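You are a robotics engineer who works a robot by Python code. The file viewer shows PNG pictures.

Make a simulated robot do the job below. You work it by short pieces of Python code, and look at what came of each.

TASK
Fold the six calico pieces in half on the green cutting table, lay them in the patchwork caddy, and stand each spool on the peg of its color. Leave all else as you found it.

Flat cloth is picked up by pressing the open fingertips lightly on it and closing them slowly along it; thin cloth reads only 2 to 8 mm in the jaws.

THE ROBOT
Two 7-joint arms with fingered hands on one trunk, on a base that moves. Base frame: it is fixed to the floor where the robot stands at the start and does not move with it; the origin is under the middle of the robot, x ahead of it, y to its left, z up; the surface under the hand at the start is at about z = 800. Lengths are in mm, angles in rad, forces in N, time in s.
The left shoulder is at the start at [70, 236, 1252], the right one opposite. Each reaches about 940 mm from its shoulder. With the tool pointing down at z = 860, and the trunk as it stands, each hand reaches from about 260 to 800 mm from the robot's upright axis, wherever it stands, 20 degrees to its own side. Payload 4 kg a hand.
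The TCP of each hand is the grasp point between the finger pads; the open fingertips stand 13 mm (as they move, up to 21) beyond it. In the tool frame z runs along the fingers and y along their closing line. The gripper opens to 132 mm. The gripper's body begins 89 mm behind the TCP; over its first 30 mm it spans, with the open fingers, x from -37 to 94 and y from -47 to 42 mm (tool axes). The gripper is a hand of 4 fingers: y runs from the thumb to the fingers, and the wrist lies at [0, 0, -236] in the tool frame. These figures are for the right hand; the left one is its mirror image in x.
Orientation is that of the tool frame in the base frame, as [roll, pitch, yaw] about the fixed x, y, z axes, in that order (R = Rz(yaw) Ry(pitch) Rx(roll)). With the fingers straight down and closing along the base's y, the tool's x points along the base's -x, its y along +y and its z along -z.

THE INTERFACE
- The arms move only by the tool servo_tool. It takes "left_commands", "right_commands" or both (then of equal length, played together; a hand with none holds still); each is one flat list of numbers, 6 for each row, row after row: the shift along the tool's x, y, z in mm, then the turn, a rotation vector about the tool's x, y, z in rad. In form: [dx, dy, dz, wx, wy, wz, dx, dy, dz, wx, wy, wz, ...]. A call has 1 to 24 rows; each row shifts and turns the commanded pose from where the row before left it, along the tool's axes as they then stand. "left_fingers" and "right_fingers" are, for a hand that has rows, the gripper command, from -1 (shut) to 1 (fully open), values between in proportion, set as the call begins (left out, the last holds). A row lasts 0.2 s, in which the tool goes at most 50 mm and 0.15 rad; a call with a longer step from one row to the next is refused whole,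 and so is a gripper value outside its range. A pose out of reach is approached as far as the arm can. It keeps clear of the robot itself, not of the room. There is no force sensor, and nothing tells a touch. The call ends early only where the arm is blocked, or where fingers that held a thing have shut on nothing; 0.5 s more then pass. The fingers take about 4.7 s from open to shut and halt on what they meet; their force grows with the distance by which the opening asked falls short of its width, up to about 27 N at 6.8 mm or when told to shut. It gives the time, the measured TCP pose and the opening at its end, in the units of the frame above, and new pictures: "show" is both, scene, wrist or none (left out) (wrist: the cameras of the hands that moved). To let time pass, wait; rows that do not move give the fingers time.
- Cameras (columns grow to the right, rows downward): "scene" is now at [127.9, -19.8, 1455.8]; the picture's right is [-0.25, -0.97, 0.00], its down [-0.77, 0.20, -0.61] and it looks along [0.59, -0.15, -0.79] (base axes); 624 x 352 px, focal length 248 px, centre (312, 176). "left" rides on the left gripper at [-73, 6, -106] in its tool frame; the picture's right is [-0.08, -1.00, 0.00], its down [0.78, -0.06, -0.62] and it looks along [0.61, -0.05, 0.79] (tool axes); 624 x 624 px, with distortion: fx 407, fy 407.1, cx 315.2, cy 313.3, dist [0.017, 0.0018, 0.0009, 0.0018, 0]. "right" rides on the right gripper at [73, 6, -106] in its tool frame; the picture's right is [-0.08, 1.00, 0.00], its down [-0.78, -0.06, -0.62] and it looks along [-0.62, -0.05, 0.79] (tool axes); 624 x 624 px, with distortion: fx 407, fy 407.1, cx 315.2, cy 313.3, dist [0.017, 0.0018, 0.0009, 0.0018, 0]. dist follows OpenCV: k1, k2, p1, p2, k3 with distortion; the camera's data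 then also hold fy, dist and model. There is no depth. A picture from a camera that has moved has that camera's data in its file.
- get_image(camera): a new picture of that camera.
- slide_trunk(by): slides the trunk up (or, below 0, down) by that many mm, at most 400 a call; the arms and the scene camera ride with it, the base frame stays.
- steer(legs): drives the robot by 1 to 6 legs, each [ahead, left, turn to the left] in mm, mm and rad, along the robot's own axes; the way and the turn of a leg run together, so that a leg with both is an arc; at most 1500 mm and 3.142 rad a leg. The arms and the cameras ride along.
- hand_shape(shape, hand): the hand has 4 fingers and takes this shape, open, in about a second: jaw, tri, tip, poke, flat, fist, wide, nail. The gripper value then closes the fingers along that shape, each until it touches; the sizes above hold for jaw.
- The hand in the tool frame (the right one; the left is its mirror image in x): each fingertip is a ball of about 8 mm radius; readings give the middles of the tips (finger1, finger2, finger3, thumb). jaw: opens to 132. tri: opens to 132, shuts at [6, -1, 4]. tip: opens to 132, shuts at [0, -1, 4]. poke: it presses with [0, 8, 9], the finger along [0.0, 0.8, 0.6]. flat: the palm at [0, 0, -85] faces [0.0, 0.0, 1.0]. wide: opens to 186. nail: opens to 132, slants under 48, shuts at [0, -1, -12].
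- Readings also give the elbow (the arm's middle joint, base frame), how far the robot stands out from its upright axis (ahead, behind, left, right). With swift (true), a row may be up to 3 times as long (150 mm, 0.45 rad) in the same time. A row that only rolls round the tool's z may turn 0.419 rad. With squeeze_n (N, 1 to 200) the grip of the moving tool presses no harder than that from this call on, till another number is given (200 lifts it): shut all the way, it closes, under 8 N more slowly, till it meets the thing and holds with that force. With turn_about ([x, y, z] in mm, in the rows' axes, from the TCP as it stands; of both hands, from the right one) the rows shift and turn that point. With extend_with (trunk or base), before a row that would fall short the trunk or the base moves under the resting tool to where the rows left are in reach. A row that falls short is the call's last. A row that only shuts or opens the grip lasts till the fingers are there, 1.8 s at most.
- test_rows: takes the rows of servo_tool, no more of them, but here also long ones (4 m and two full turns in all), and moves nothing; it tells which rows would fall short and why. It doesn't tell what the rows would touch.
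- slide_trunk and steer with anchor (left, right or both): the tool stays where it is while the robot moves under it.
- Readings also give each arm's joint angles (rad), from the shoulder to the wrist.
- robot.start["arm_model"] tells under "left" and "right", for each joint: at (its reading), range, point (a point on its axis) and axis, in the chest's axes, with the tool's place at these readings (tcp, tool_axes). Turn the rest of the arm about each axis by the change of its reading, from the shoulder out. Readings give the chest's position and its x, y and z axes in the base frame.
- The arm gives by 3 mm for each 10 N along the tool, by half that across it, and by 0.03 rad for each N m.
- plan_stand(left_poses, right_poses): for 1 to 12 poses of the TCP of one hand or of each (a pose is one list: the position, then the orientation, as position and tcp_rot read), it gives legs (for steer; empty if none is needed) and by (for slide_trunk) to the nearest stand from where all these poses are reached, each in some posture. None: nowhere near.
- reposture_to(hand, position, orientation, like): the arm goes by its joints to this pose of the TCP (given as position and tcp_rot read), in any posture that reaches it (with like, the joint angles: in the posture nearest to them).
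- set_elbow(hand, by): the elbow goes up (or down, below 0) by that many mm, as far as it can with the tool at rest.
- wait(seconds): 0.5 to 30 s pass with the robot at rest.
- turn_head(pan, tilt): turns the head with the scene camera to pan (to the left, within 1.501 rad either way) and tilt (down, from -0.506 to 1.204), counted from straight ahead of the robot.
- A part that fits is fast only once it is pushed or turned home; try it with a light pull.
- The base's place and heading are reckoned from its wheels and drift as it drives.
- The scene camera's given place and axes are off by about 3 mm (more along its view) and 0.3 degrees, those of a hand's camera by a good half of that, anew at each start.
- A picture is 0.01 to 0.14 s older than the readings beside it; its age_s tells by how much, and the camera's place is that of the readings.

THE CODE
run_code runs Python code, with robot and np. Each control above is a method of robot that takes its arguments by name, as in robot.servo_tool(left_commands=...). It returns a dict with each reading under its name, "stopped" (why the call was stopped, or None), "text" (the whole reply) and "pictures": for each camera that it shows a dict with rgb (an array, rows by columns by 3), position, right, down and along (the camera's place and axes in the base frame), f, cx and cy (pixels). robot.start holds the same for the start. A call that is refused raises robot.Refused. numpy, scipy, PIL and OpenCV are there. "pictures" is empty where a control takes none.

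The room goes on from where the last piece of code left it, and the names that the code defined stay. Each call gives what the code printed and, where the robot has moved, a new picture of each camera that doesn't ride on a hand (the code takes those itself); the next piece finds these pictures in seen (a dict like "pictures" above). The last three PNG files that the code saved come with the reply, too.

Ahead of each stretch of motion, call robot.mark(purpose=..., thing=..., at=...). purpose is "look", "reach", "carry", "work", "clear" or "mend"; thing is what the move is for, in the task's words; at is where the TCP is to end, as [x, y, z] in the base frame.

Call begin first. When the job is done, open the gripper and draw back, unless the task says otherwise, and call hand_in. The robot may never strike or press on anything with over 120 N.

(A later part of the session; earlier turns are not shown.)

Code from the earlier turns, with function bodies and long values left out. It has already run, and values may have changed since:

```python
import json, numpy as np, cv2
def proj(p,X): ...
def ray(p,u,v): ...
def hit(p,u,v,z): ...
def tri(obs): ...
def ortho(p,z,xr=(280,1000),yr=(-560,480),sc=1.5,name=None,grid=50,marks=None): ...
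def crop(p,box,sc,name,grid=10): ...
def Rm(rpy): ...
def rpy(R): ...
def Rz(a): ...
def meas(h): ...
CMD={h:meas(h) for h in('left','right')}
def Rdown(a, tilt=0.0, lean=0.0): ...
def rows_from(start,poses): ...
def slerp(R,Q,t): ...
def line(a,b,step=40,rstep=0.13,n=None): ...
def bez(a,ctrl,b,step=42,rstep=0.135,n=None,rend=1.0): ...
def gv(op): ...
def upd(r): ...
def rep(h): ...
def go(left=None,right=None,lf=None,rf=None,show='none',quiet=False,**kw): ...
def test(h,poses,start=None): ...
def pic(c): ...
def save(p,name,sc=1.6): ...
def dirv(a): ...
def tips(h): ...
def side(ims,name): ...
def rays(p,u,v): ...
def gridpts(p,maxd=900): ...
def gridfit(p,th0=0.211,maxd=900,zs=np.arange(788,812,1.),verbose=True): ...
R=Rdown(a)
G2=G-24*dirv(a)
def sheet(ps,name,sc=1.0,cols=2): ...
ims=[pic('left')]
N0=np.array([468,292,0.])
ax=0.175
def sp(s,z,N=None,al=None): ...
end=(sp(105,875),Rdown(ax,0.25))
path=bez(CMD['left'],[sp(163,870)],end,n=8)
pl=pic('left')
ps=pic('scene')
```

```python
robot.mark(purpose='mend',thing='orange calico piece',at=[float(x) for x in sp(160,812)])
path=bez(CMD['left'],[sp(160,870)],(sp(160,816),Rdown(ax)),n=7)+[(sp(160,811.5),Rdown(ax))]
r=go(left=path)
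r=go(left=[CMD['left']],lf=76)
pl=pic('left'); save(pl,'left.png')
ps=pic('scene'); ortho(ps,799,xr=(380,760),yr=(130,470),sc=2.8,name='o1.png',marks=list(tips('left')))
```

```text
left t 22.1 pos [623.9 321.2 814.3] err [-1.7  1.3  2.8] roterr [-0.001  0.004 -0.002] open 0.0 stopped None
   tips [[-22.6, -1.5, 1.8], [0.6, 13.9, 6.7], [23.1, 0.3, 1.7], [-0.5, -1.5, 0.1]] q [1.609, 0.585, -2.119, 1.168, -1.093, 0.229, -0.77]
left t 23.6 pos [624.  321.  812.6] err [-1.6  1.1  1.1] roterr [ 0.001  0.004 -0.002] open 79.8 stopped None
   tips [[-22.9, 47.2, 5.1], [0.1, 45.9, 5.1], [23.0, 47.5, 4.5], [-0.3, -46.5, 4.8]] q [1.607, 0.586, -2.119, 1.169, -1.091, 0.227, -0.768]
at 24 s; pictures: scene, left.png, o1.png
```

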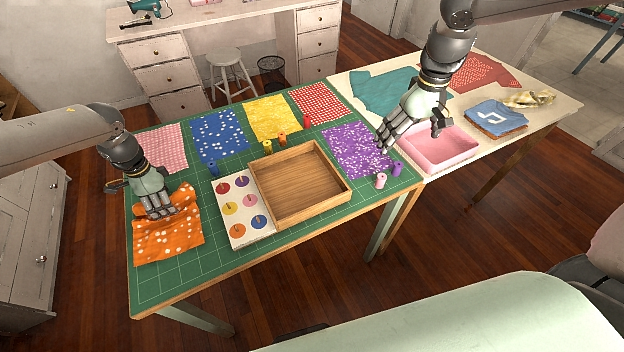

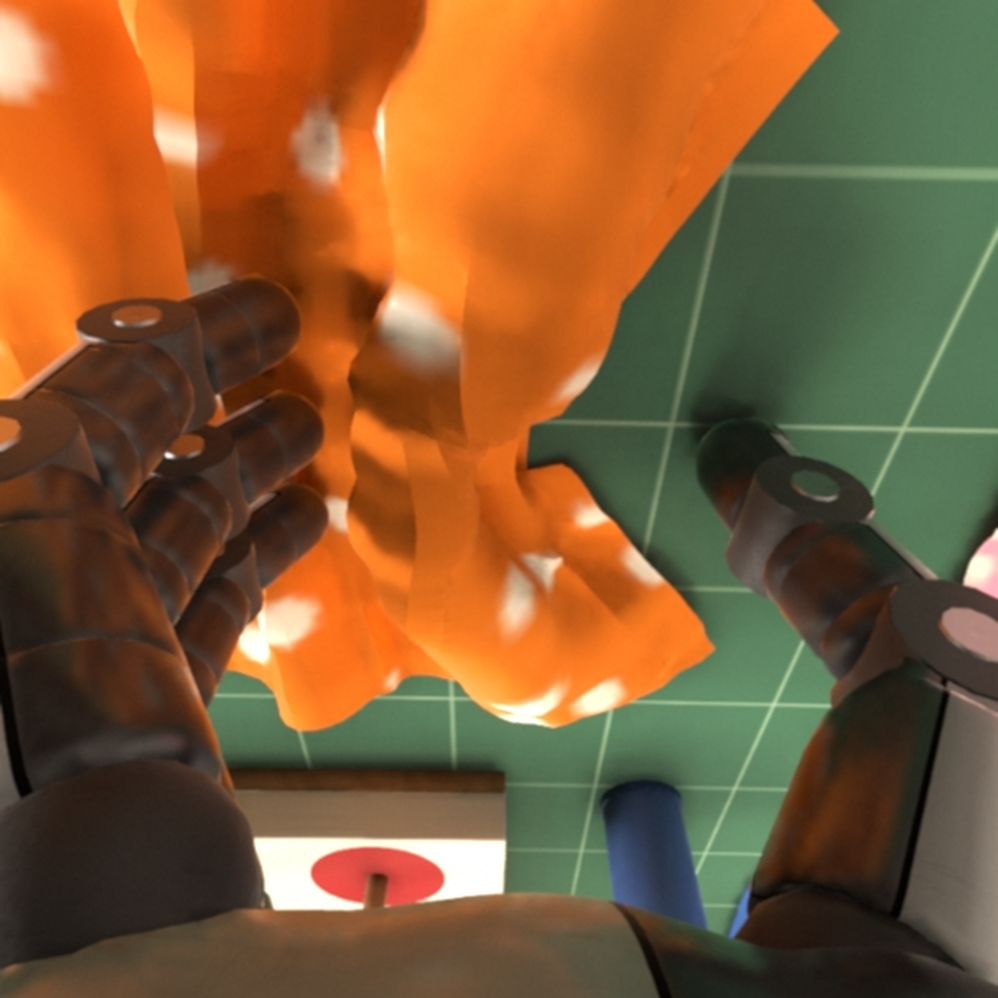

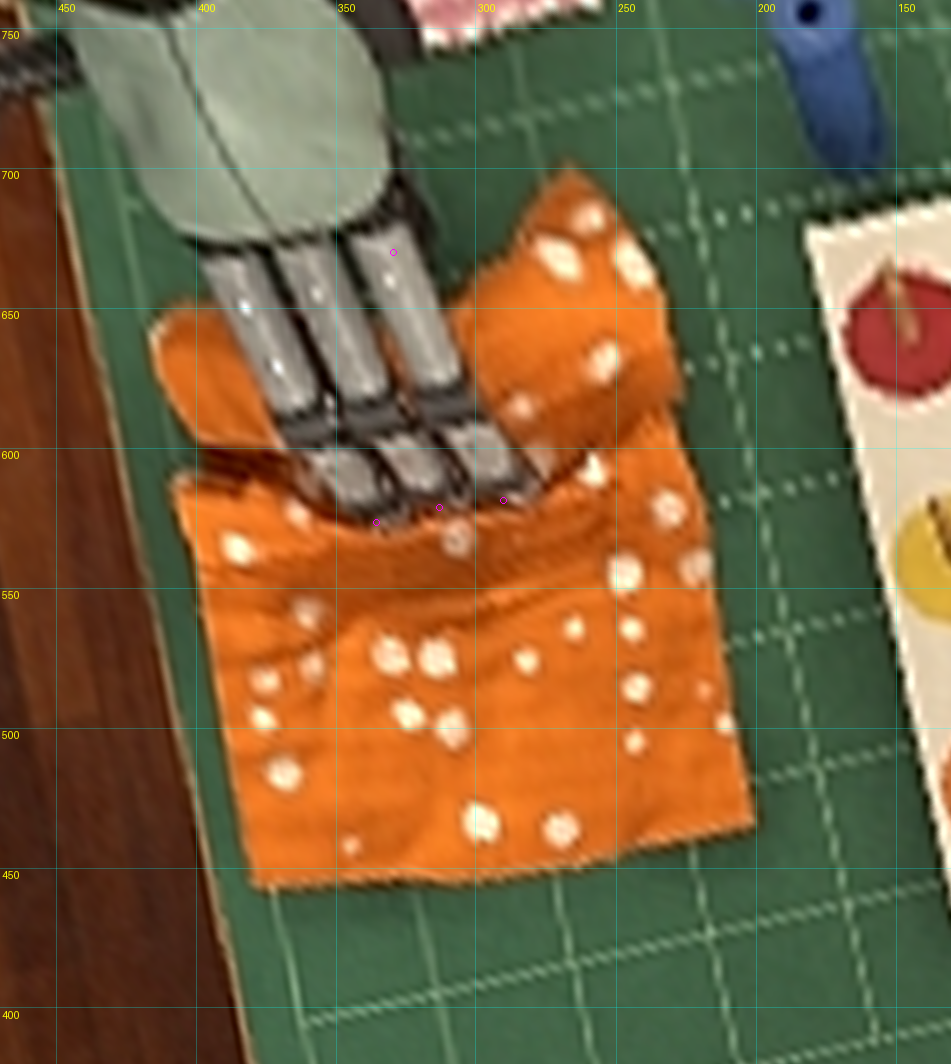

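```python
A=ortho(pl,803,xr=(520,720),yr=(200,420),sc=4.5,marks=list(tips('left')),grid=20,name='o1.png')
print(tips('left'))
```

```text
[[573.546 335.45  807.715]
 [578.781 313.016 807.665]
 [581.145 290.181 808.225]
 [669.737 329.297 807.634]]
at 24 s; pictures: o1.png
```

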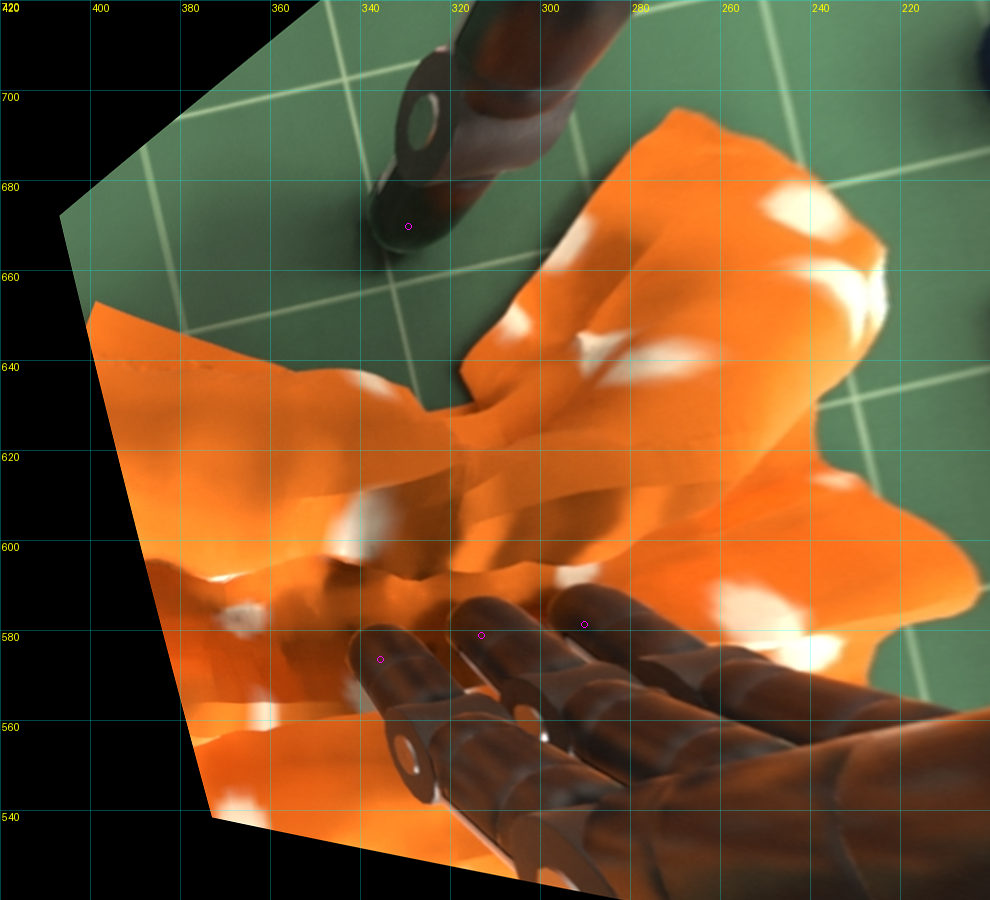

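```python
R=Rdown(ax)
c0=CMD['left'][0].copy(); c0[2]=0
c1=c0-52*dirv(ax)
robot.mark(purpose='mend',thing='orange calico piece',at=[float(c1[0]),float(c1[1]),809.])
path=[(c0+[0,0,828],R),(c0-8*dirv(ax)+[0,0,845],R),(c0-32*dirv(ax)+[0,0,850],R),(c1+4*dirv(ax)+[0,0,840],R),(c1+[0,0,825],R),(c1+[0,0,815],R),(c1+[0,0,809],R)]
r=go(left=path)
ims=[pic('left')]
r=go(left=[(c1+d*dirv(ax)+[0,0,809],R) for d in (5,12,19,26,30)],lf=132)
ims.append(pic('left')); sheet(ims,'left.png',1.3)
ps=pic('scene'); ortho(ps,799,xr=(380,760),yr=(130,470),sc=2.8,name='o1.png',marks=list(tips('left')))
```

```text
left t 25.4 pos [573.  311.5 813. ] err [-1.4  0.7  4. ] roterr [-0.001  0.004 -0.002] open 76.5 stopped None
   tips [[-22.6, 46.6, 5.4], [0.1, 45.9, 5.1], [23.2, 46.0, 4.8], [-0.4, -47.6, 3.8]] q [1.632, 0.707, -2.107, 1.438, -1.084, 0.11, -0.653]
left t 26.9 pos [601.1 317.1 810.2] err [-2.8  1.1  1.2] roterr [-0.001  0.006 -0.004] open 131.5 stopped None
   tips [[-23.0, 75.7, 3.2], [-0.1, 76.5, 4.6], [23.7, 76.0, 3.8], [-0.2, -76.4, 3.6]] q [1.613, 0.641, -2.11, 1.288, -1.082, 0.173, -0.719]
at 27 s; pictures: scene, left.png, o1.png
```

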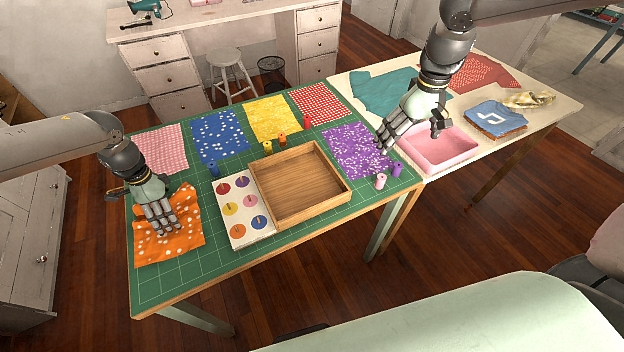

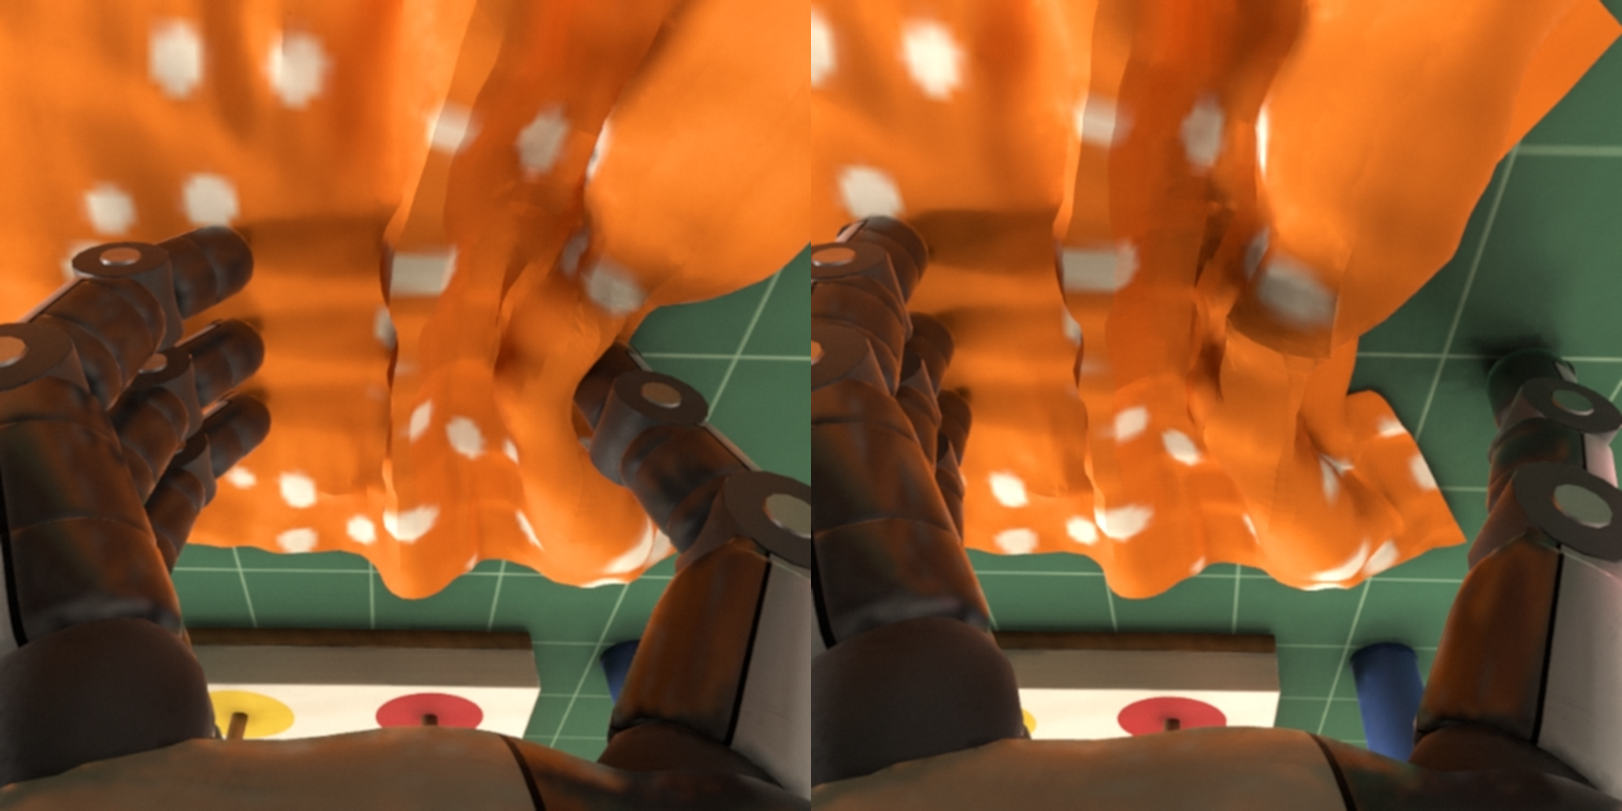

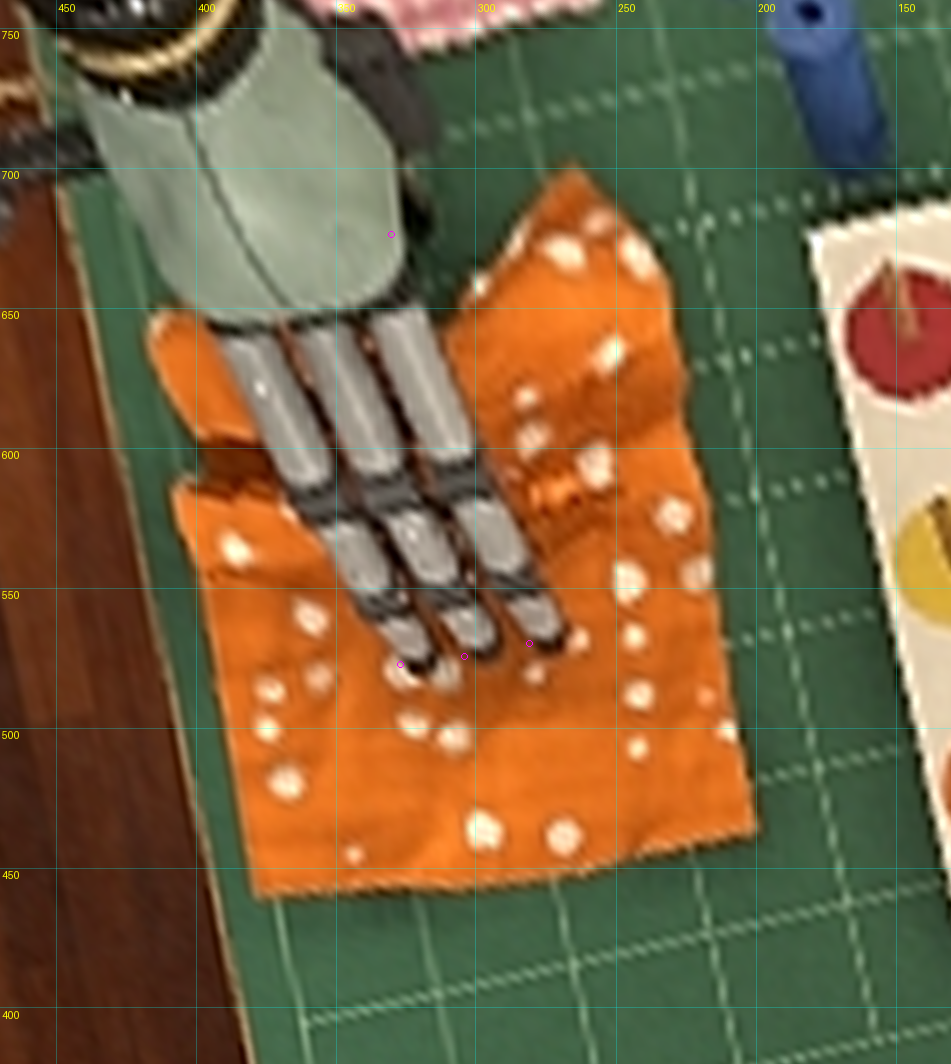

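```python
R=Rdown(ax,-0.025)
c0=CMD['left'][0].copy(); c0[2]=0
c1=np.array([560.5,310.,0])
robot.mark(purpose='mend',thing='orange calico piece',at=[float(c1[0]),float(c1[1]),809.])
r=go(left=line(CMD['left'],(c0+[0,0,835],R),n=2),quiet=True)
path=bez(CMD['left'],[c0+[0,0,856],c1+[0,0,856]],(c1+[0,0,835],R),n=9)+[(c1+[0,0,z],R) for z in (825,816,811,809.5)]
r=go(left=path,lf=76)
ims=[pic('left')]; sheet(ims,'left.png',1.5,1)
```

```text
left t 30.8 pos [559.4 311.7 812.9] err [-1.1  1.7  3.4] roterr [ 0.002 -0.009  0.003] open 76.0 stopped None
   tips [[-23.3, 45.5, 5.1], [0.3, 45.8, 5.4], [23.1, 46.2, 4.3], [0.5, -46.5, 3.3]] q [1.639, 0.731, -2.108, 1.487, -1.091, 0.101, -0.63]
at 31 s; pictures: scene, left.png
```

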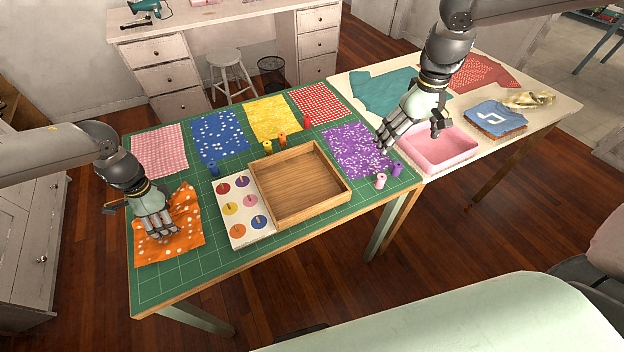

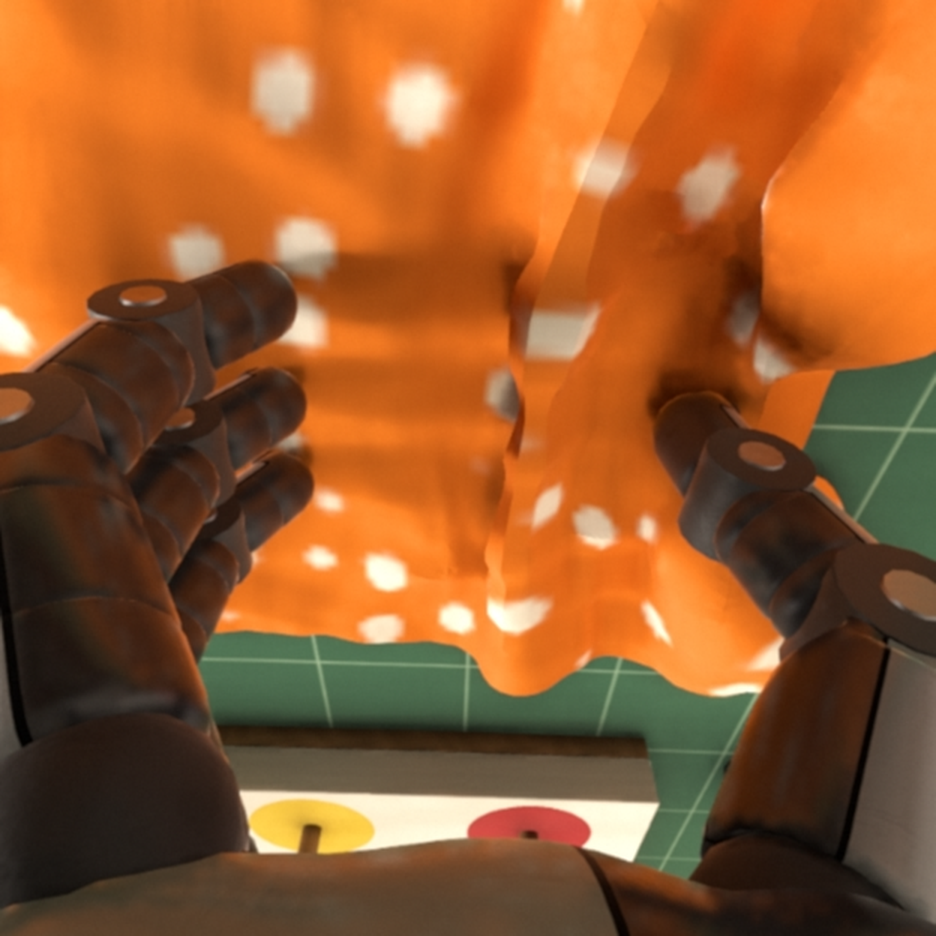

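```python
robot.mark(purpose='mend',thing='orange calico piece',at=[float(x) for x in c1+28*dirv(ax)+[0,0,808]])
r=go(left=[(c1+d*dirv(ax)+[0,0,z],R) for d,z in ((5,809),(12,808.5),(19,808),(25,808),(28,808))],lf=132)
ims=[pic('left')]; sheet(ims,'left.png',1.5,1)
ps=pic('scene'); ortho(ps,799,xr=(380,760),yr=(130,470),sc=2.8,name='o1.png',marks=list(tips('left')))
```

```text
left t 32.2 pos [587.1 315.5 810.4] err [-1.   0.6  2.4] roterr [ 0.001 -0.003  0.001] open 131.5 stopped None
   tips [[-23.3, 75.1, 4.1], [-0.1, 78.1, 4.3], [22.9, 74.9, 4.1], [-0.1, -79.8, 0.9]] q [1.621, 0.667, -2.11, 1.344, -1.091, 0.162, -0.693]
at 32 s; pictures: scene, left.png, o1.png
```

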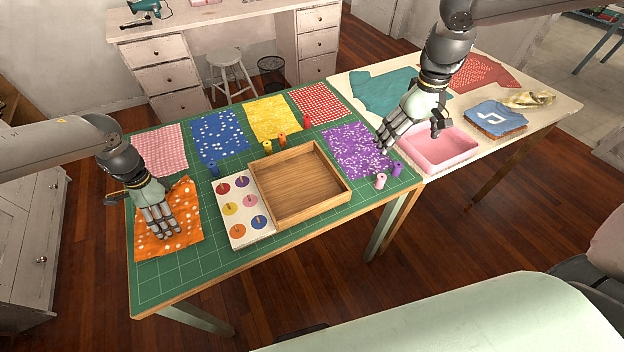

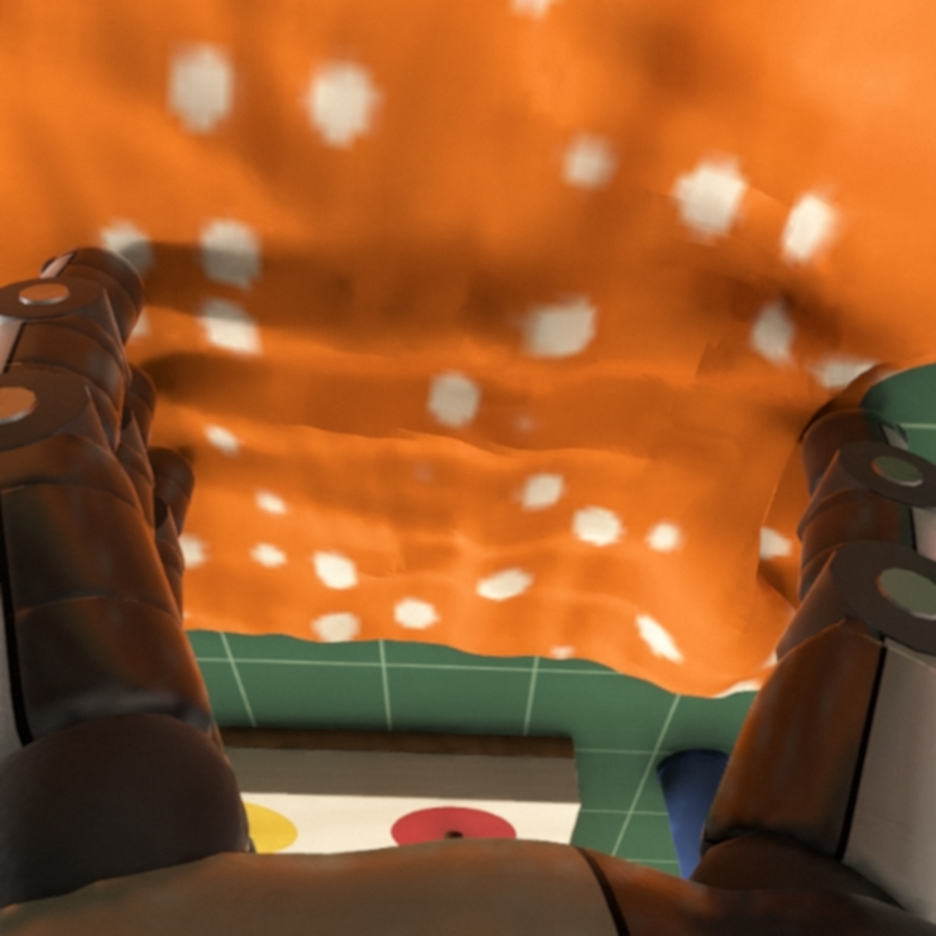

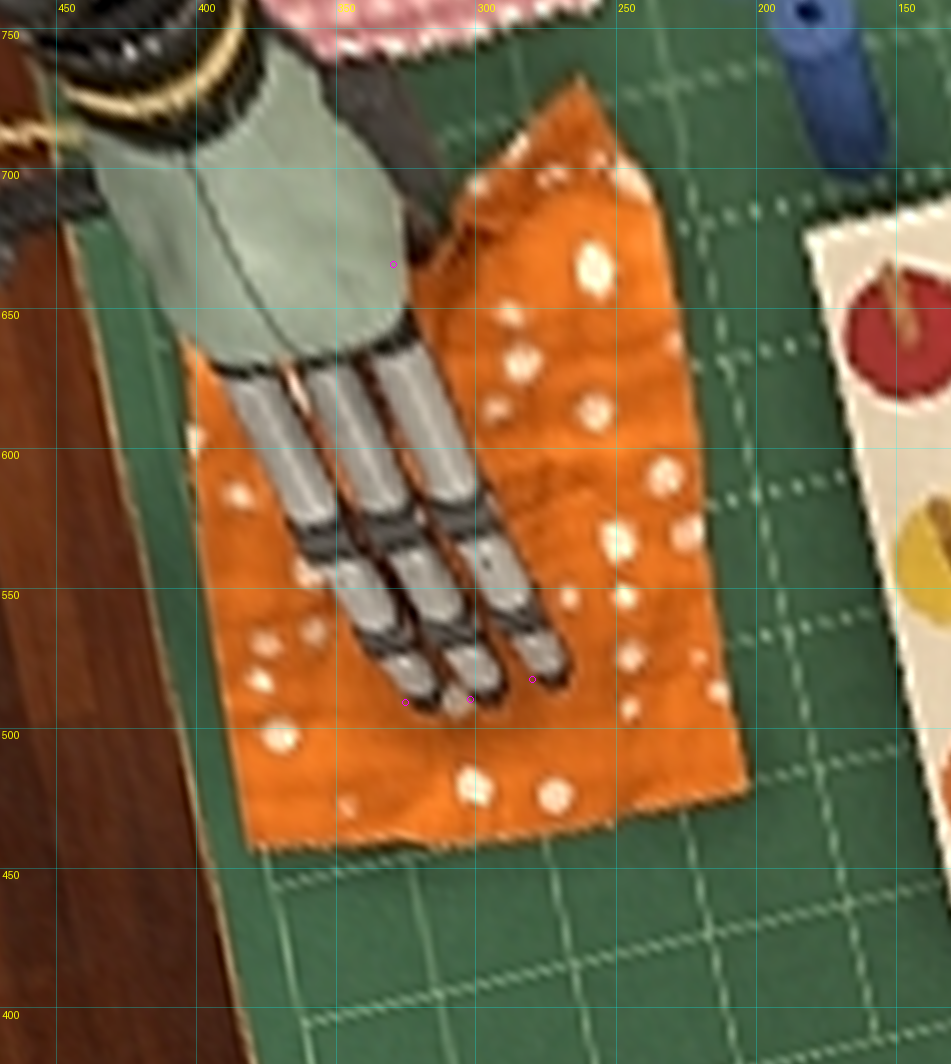

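```python
R=Rdown(ax)
c0=CMD['left'][0].copy(); c0[2]=0
robot.mark(purpose='reach',thing='orange calico piece',at=[float(x) for x in c0+[0,0,850]])
r=go(left=line(CMD['left'],(c0+[0,0,830],R),n=2)+[(c0+[0,0,860],R),(c0+[0,0,875],R)])
pl=pic('left'); save(pl,'left.png')
ps=pic('scene'); ortho(ps,799,xr=(380,760),yr=(130,470),sc=2.8,name='o1.png',marks=list(tips('left')))
```

```text
left t 33.5 pos [585.7 316.3 876.4] err [-2.4  1.4  1.4] roterr [ 0.002 -0.001 -0.001] open 132.0 stopped None
   tips [[-22.8, 73.7, 5.8], [0.1, 73.6, 5.2], [22.5, 73.5, 5.1], [0.2, -75.4, 4.8]] q [1.756, 0.724, -2.089, 1.466, -1.189, 0.173, -0.654]
at 33 s; pictures: scene, left.png, o1.png
```

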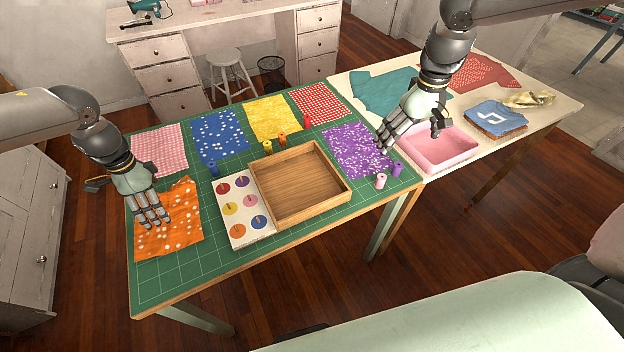

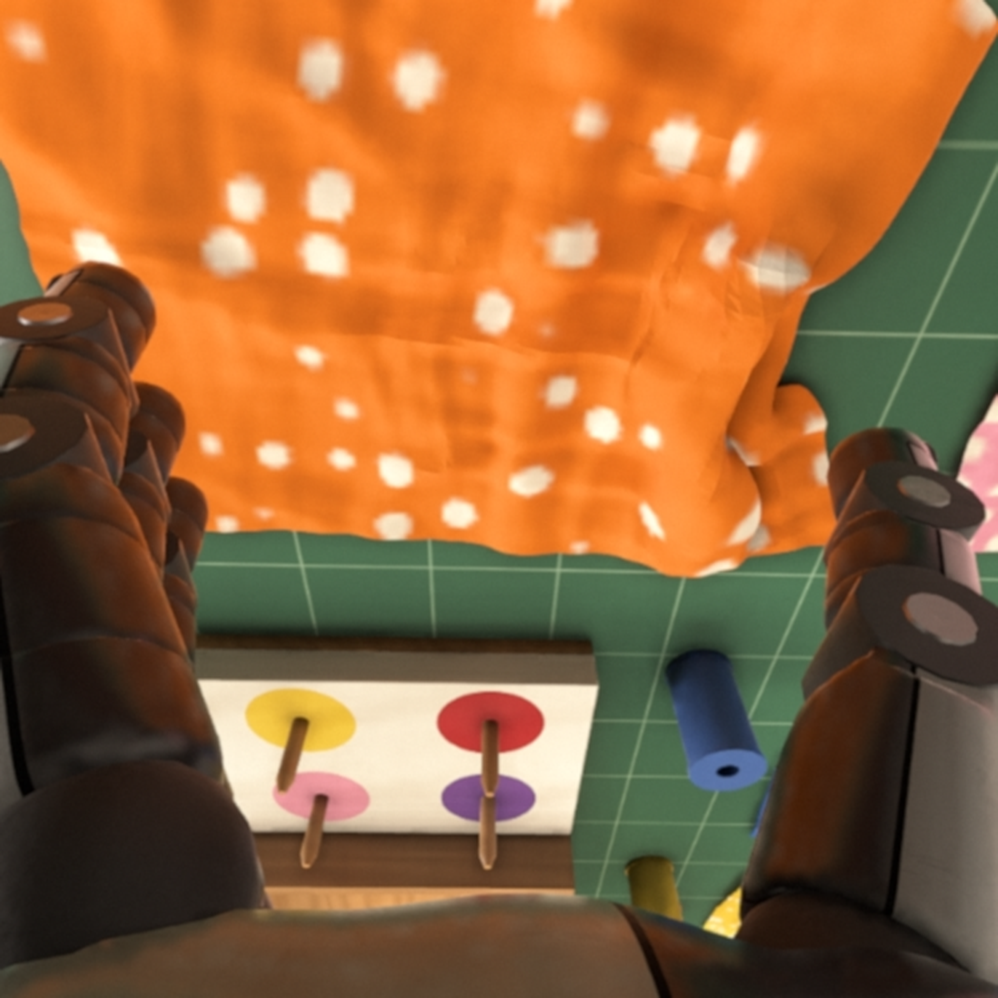

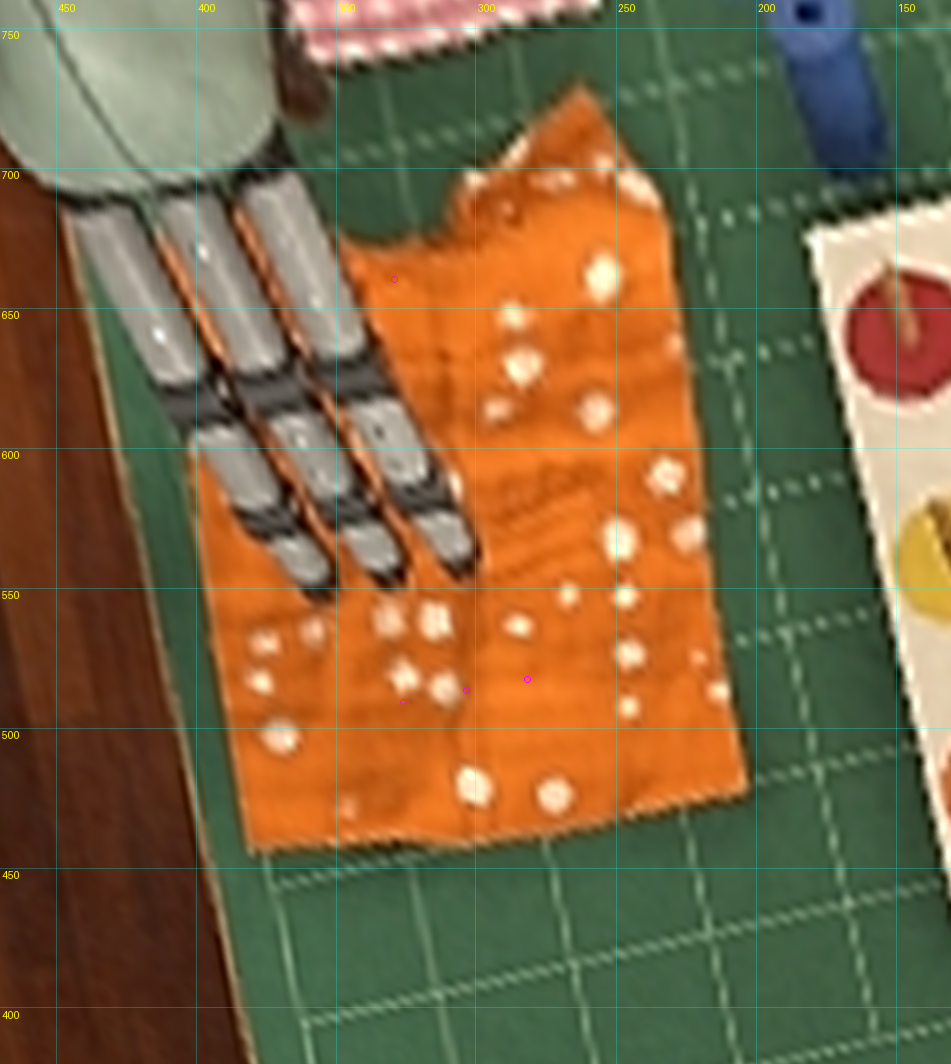

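```python
print(hit(pl,493/1.6,312/1.6,799))
spot=hit(pl,493/1.6,312/1.6,799); spot[2]=0
ax=0.13
M=spot+10*dirv(ax)+2*dirv(ax+np.pi/2)+[1.5,-1,0]
print(M)
R=Rdown(ax,-0.008)
robot.mark(purpose='reach',thing='orange calico piece',at=[float(M[0]),float(M[1]),809.])
path=line(CMD['left'],(M+[0,0,826],R),n=10)+[(M+[0,0,z],R) for z in (820,815,811,809)]
r=go(left=path,lf=64,squeeze_n=20)
ims=[pic('left')]
robot.mark(purpose='work',thing='orange calico piece',at=[float(M[0]),float(M[1]),809.])
r=go(left=[CMD['left']],lf=42)
ims.append(pic('left')); sheet(ims,'left.png',1.3)
```

```text
[582.823 315.757 799.   ]
[593.98  318.037   0.   ]
left t 36.7 pos [592.3 319.  812.1] err [-1.7  1.   3.1] roterr [-0.001  0.005  0.001] open 64.0 stopped None
   tips [[-23.0, 39.9, 4.7], [0.2, 39.9, 4.6], [22.0, 39.3, 5.7], [0.2, -41.5, 2.8]] q [1.625, 0.661, -2.115, 1.326, -1.089, 0.168, -0.747]
left t 37.8 pos [590.9 318.5 811.3] err [-3.1  0.5  2.3] roterr [0.001 0.008 0.001] open 32.2 stopped None
   tips [[-23.2, 20.8, 3.5], [-0.4, 27.8, 3.7], [23.0, 21.4, 3.0], [0.2, -13.7, -2.2]] q [1.623, 0.66, -2.115, 1.328, -1.091, 0.168, -0.747]
at 38 s; pictures: scene, left.png
```

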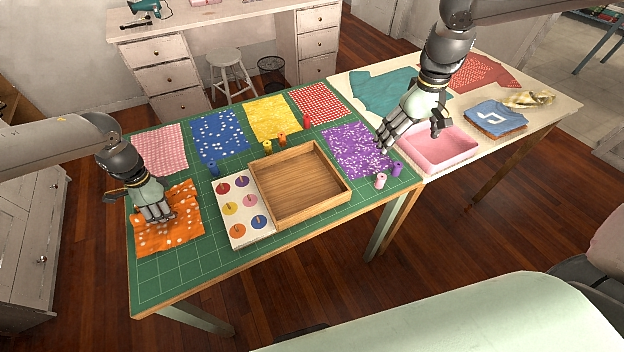

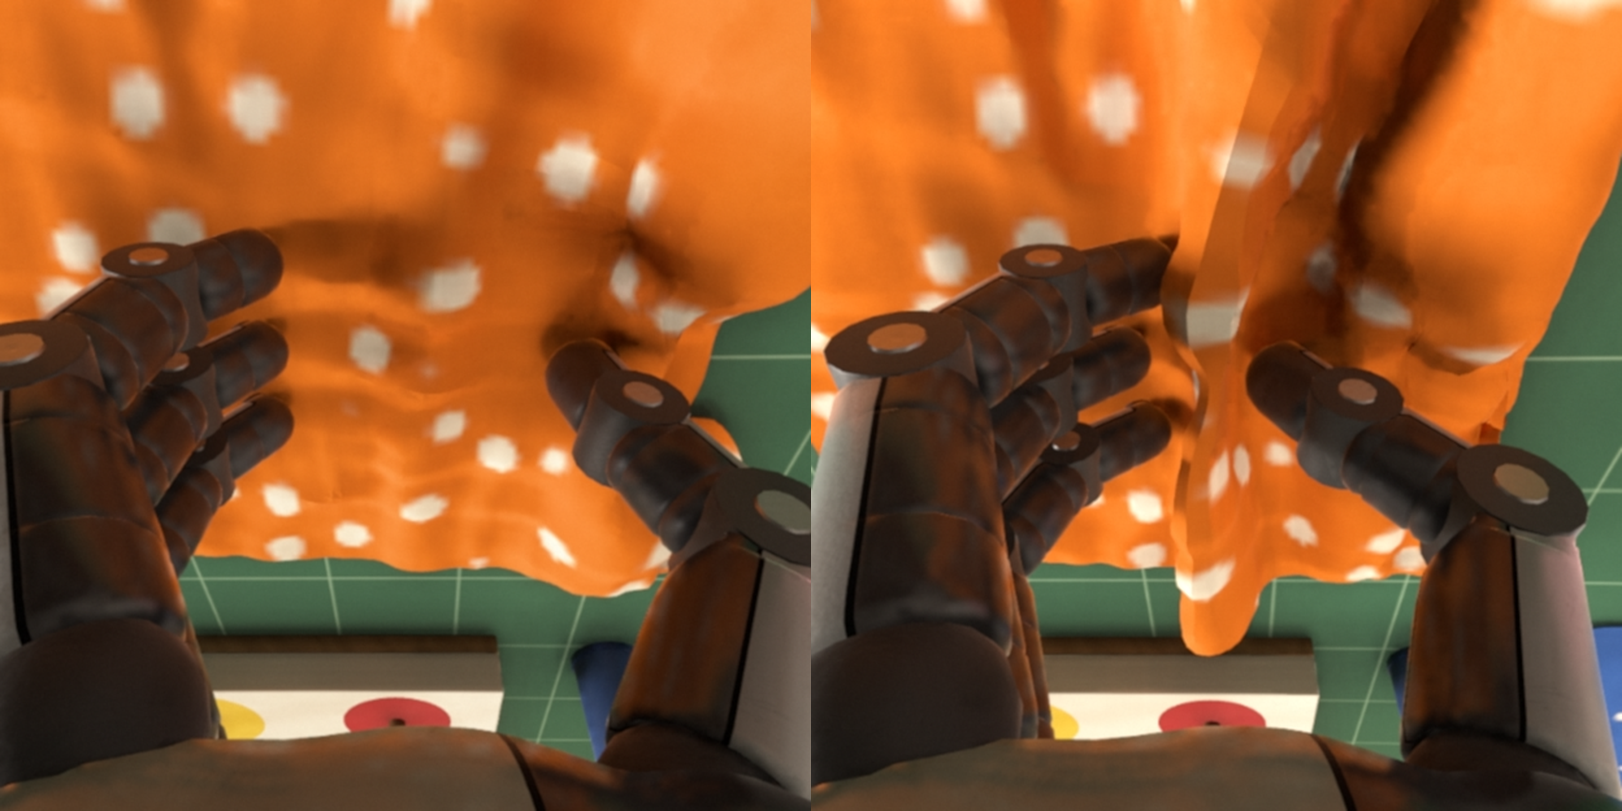

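```python
robot.mark(purpose='work',thing='orange calico piece',at=[float(M[0]),float(M[1]),813.])
r=go(left=[(M+[0,0,z],R) for z in (811,812,812.5,813,813,813,813)],lf=0,squeeze_n=6)
pl=pic('left'); save(pl,'left.png')
```

```text
left t 39.7 pos [592.4 318.8 814.1] err [-1.6  0.8  1.1] roterr [ 0.003 -0.001  0.001] open 0.0 stopped None
   tips [[-22.6, 6.1, 5.8], [-0.2, 7.6, 6.0], [22.8, 8.1, 5.3], [-0.3, -11.1, 3.5]] q [1.63, 0.667, -2.112, 1.34, -1.091, 0.157, -0.742]
at 40 s; pictures: scene, left.png
```

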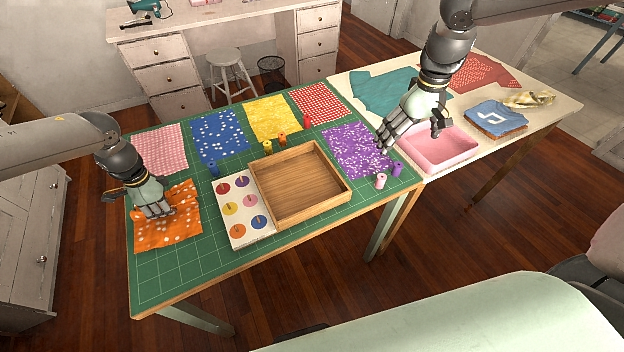

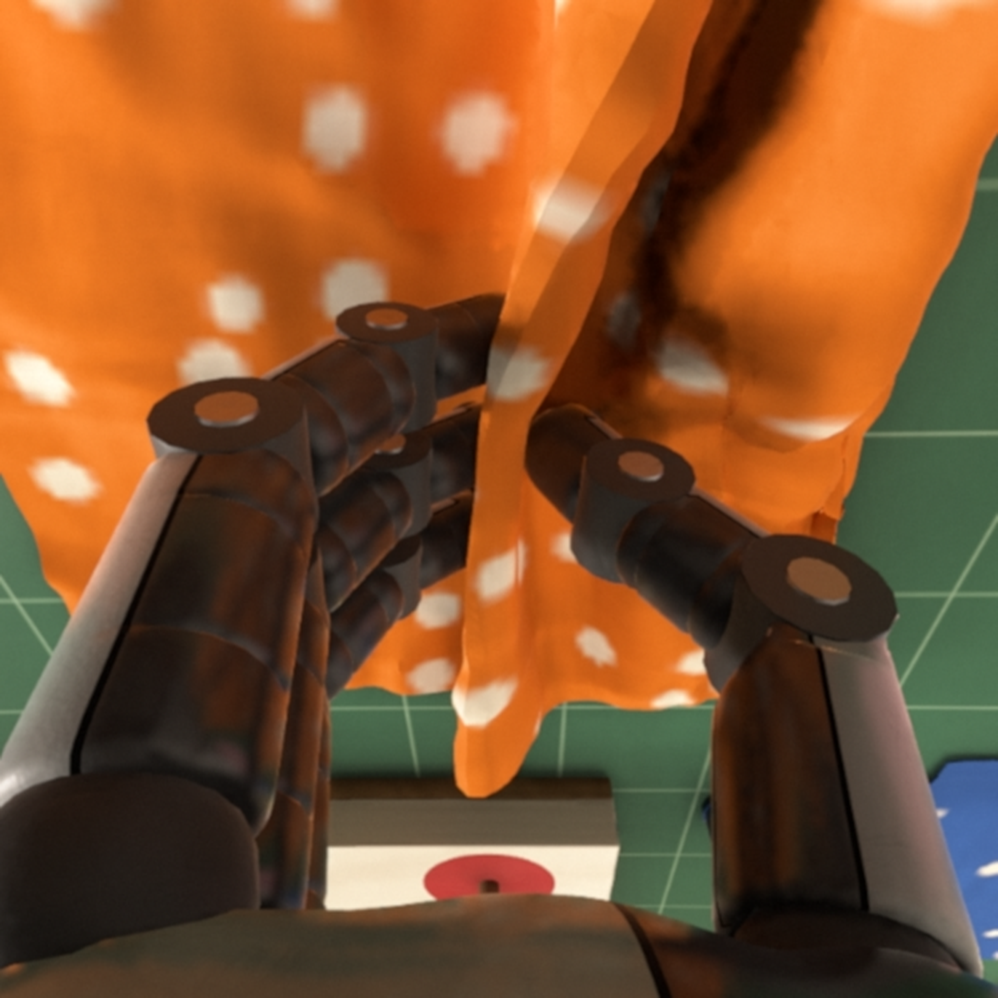

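```python
ax=0.2
top=np.array([635,318,940.])
robot.mark(purpose='work',thing='orange calico piece',at=[float(x) for x in top])
path=[(M+[0,0,820],Rdown(0.13))]
path+=bez(path[-1],[M+[0,0,880]],(top,Rdown(ax)),n=7)
r=go(left=path)
pl=pic('left'); save(pl,'left.png')
ps=pic('scene'); crop(ps,(80,110,240,290),6,'scene.png')
```

```text
left t 42.0 pos [633.3 318.3 940.7] err [-1.7  0.3  0.7] roterr [0.004 0.005 0.001] open 0.0 stopped None
   tips [[-22.0, -3.3, 4.0], [0.3, 8.0, 7.8], [22.7, 1.3, 3.8], [0.9, -8.3, 3.8]] q [1.836, 0.604, -2.091, 1.237, -1.297, 0.321, -0.749]
at 42 s; pictures: scene, left.png, scene.png
```

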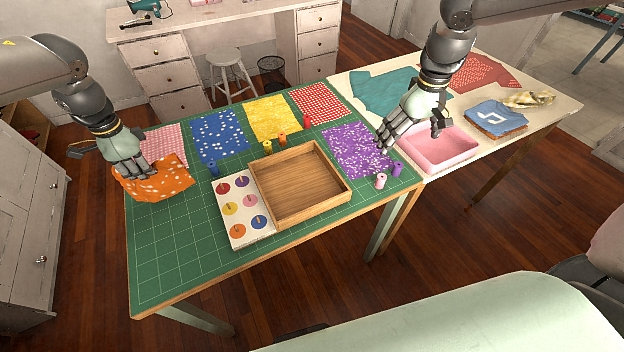

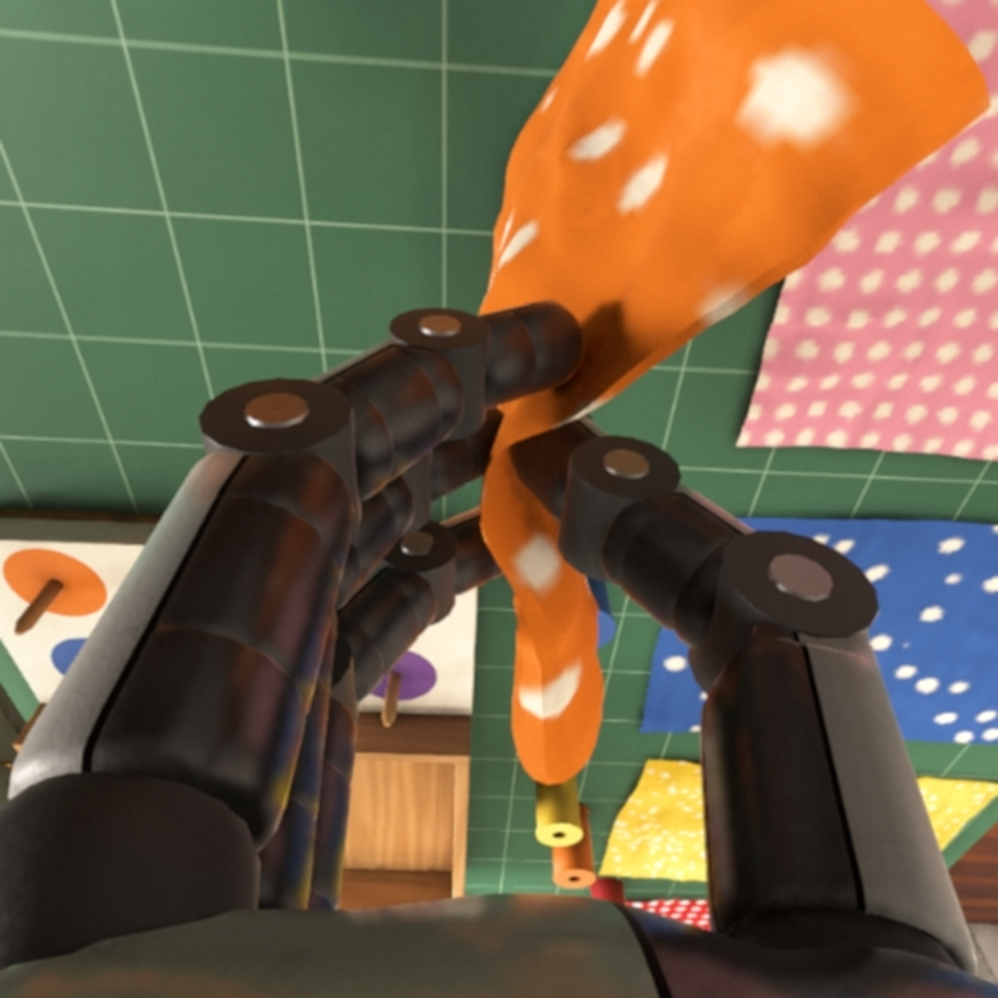

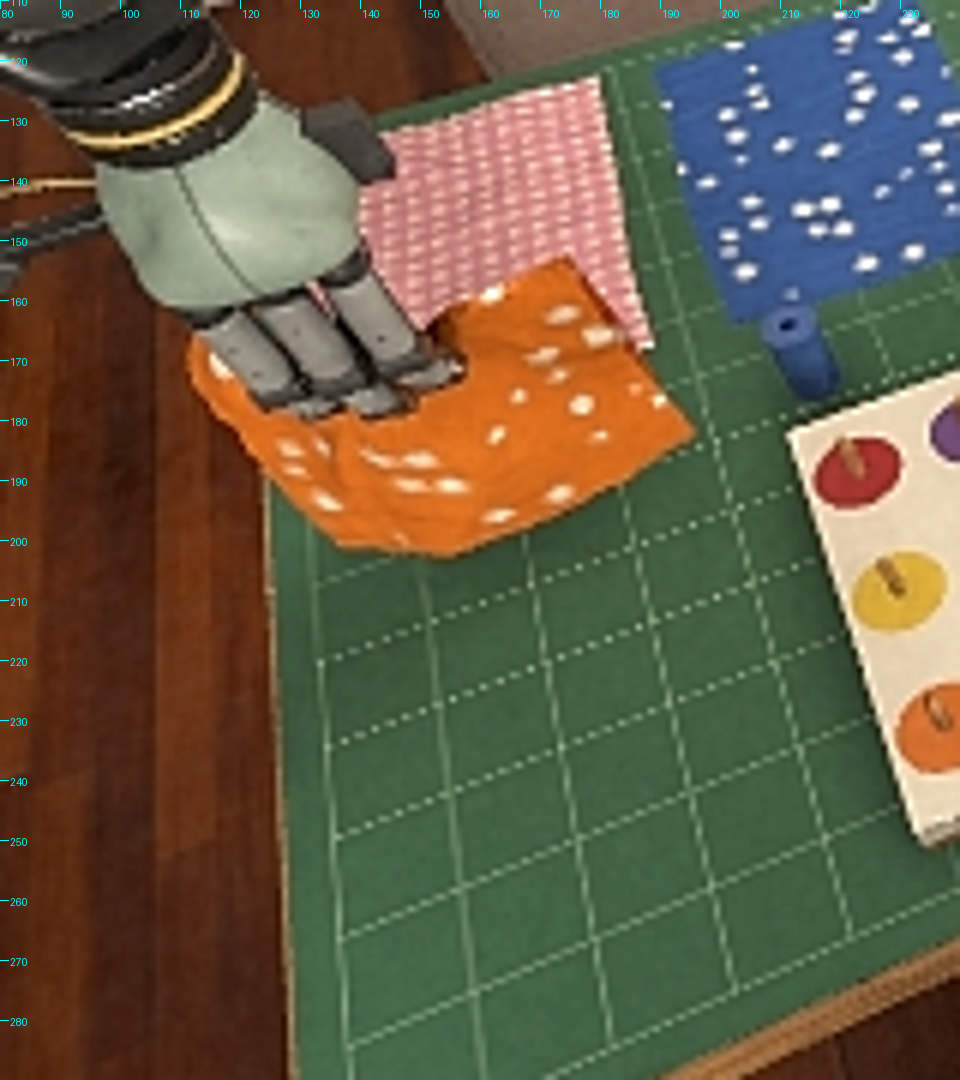

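```python
def toolpt(h,p,u,v,x):
    P0,R=meas(h); o=R.T@(p['position']-P0); d=R.T@ray(p,u,v); return o+d*(x-o[0])/d[0]
for nm,u,v,x in (('DIP',440,325,-32),('PIP',275,410,-33),('MCP?',130,850,-33),('thumbIP',626,464,-9),('thumbMP',800,577,-11)):
    print(nm,toolpt('left',pl,u/1.6,v/1.6,x))
pth=bez(CMD['left'],[top-15*dirv(ax)+[0,0,-45],top-80*dirv(ax)+[0,0,-105]],(top-140*dirv(ax)+[0,0,-112],Rdown(ax,0.5)),n=12,rend=0.7)
print(test('left',pth))
```

```text
DIP [-32.     12.217  -9.584]
PIP [-33.     29.037 -39.481]
MCP? [-33.     23.8   -88.251]
thumbIP [ -9.    -21.192 -10.372]
thumbMP [-11.    -41.352 -39.063]
every row is in reach
left fingertips at the last pose, as now bent (base frame): [[496.0, 314.0, 827.0], [493.0, 290.0, 818.0], [501.0, 269.0, 825.0], [505.0, 293.0, 830.0]]
at 42 s; pictures: scene
```

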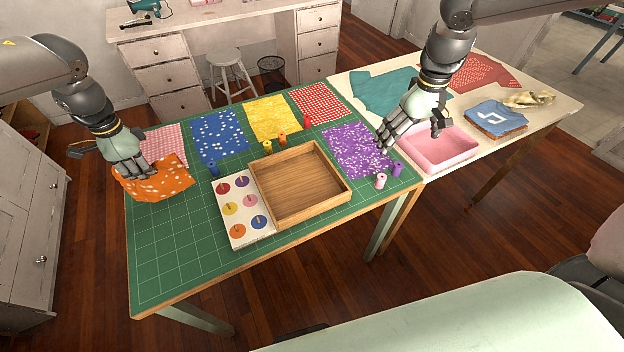

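```python
endp=top-145*dirv(ax); endp[2]=826
pth=bez(CMD['left'],[top-15*dirv(ax)+[0,0,-45],top-80*dirv(ax)+[0,0,-108]],(endp,Rdown(ax,0.85)),n=14,rend=0.85)
t=test('left',pth); print(t)
if 'every row is in reach' in t:
    robot.mark(purpose='work',thing='orange calico piece',at=[float(x) for x in endp])
    r=go(left=pth)
    pl=pic('left'); save(pl,'left.png')
    ps=pic('scene'); crop(ps,(80,130,240,300),6,'scene.png')
    print(tips('left'))
```

```text
every row is in reach
left fingertips at the last pose, as now bent (base frame): [[491.0, 314.0, 827.0], [492.0, 290.0, 816.0], [498.0, 268.0, 824.0], [500.0, 292.0, 831.0]]
left t 45.7 pos [491.5 290.5 827.7] err [-1.4  1.3  1.7] roterr [ 0.002  0.002 -0.001] open 0.0 stopped None
   tips [[-22.0, -3.3, 4.0], [0.3, 8.0, 7.8], [22.7, 1.3, 3.8], [0.9, -8.3, 3.8]] q [1.41, 1.066, -2.421, 2.236, 0.41, -1.206, -1.421]
[[492.236 313.091 827.576]
 [492.108 290.339 816.541]
 [497.934 268.647 824.167]
 [499.853 291.257 831.414]]
at 46 s; pictures: scene, left.png, scene.png
```

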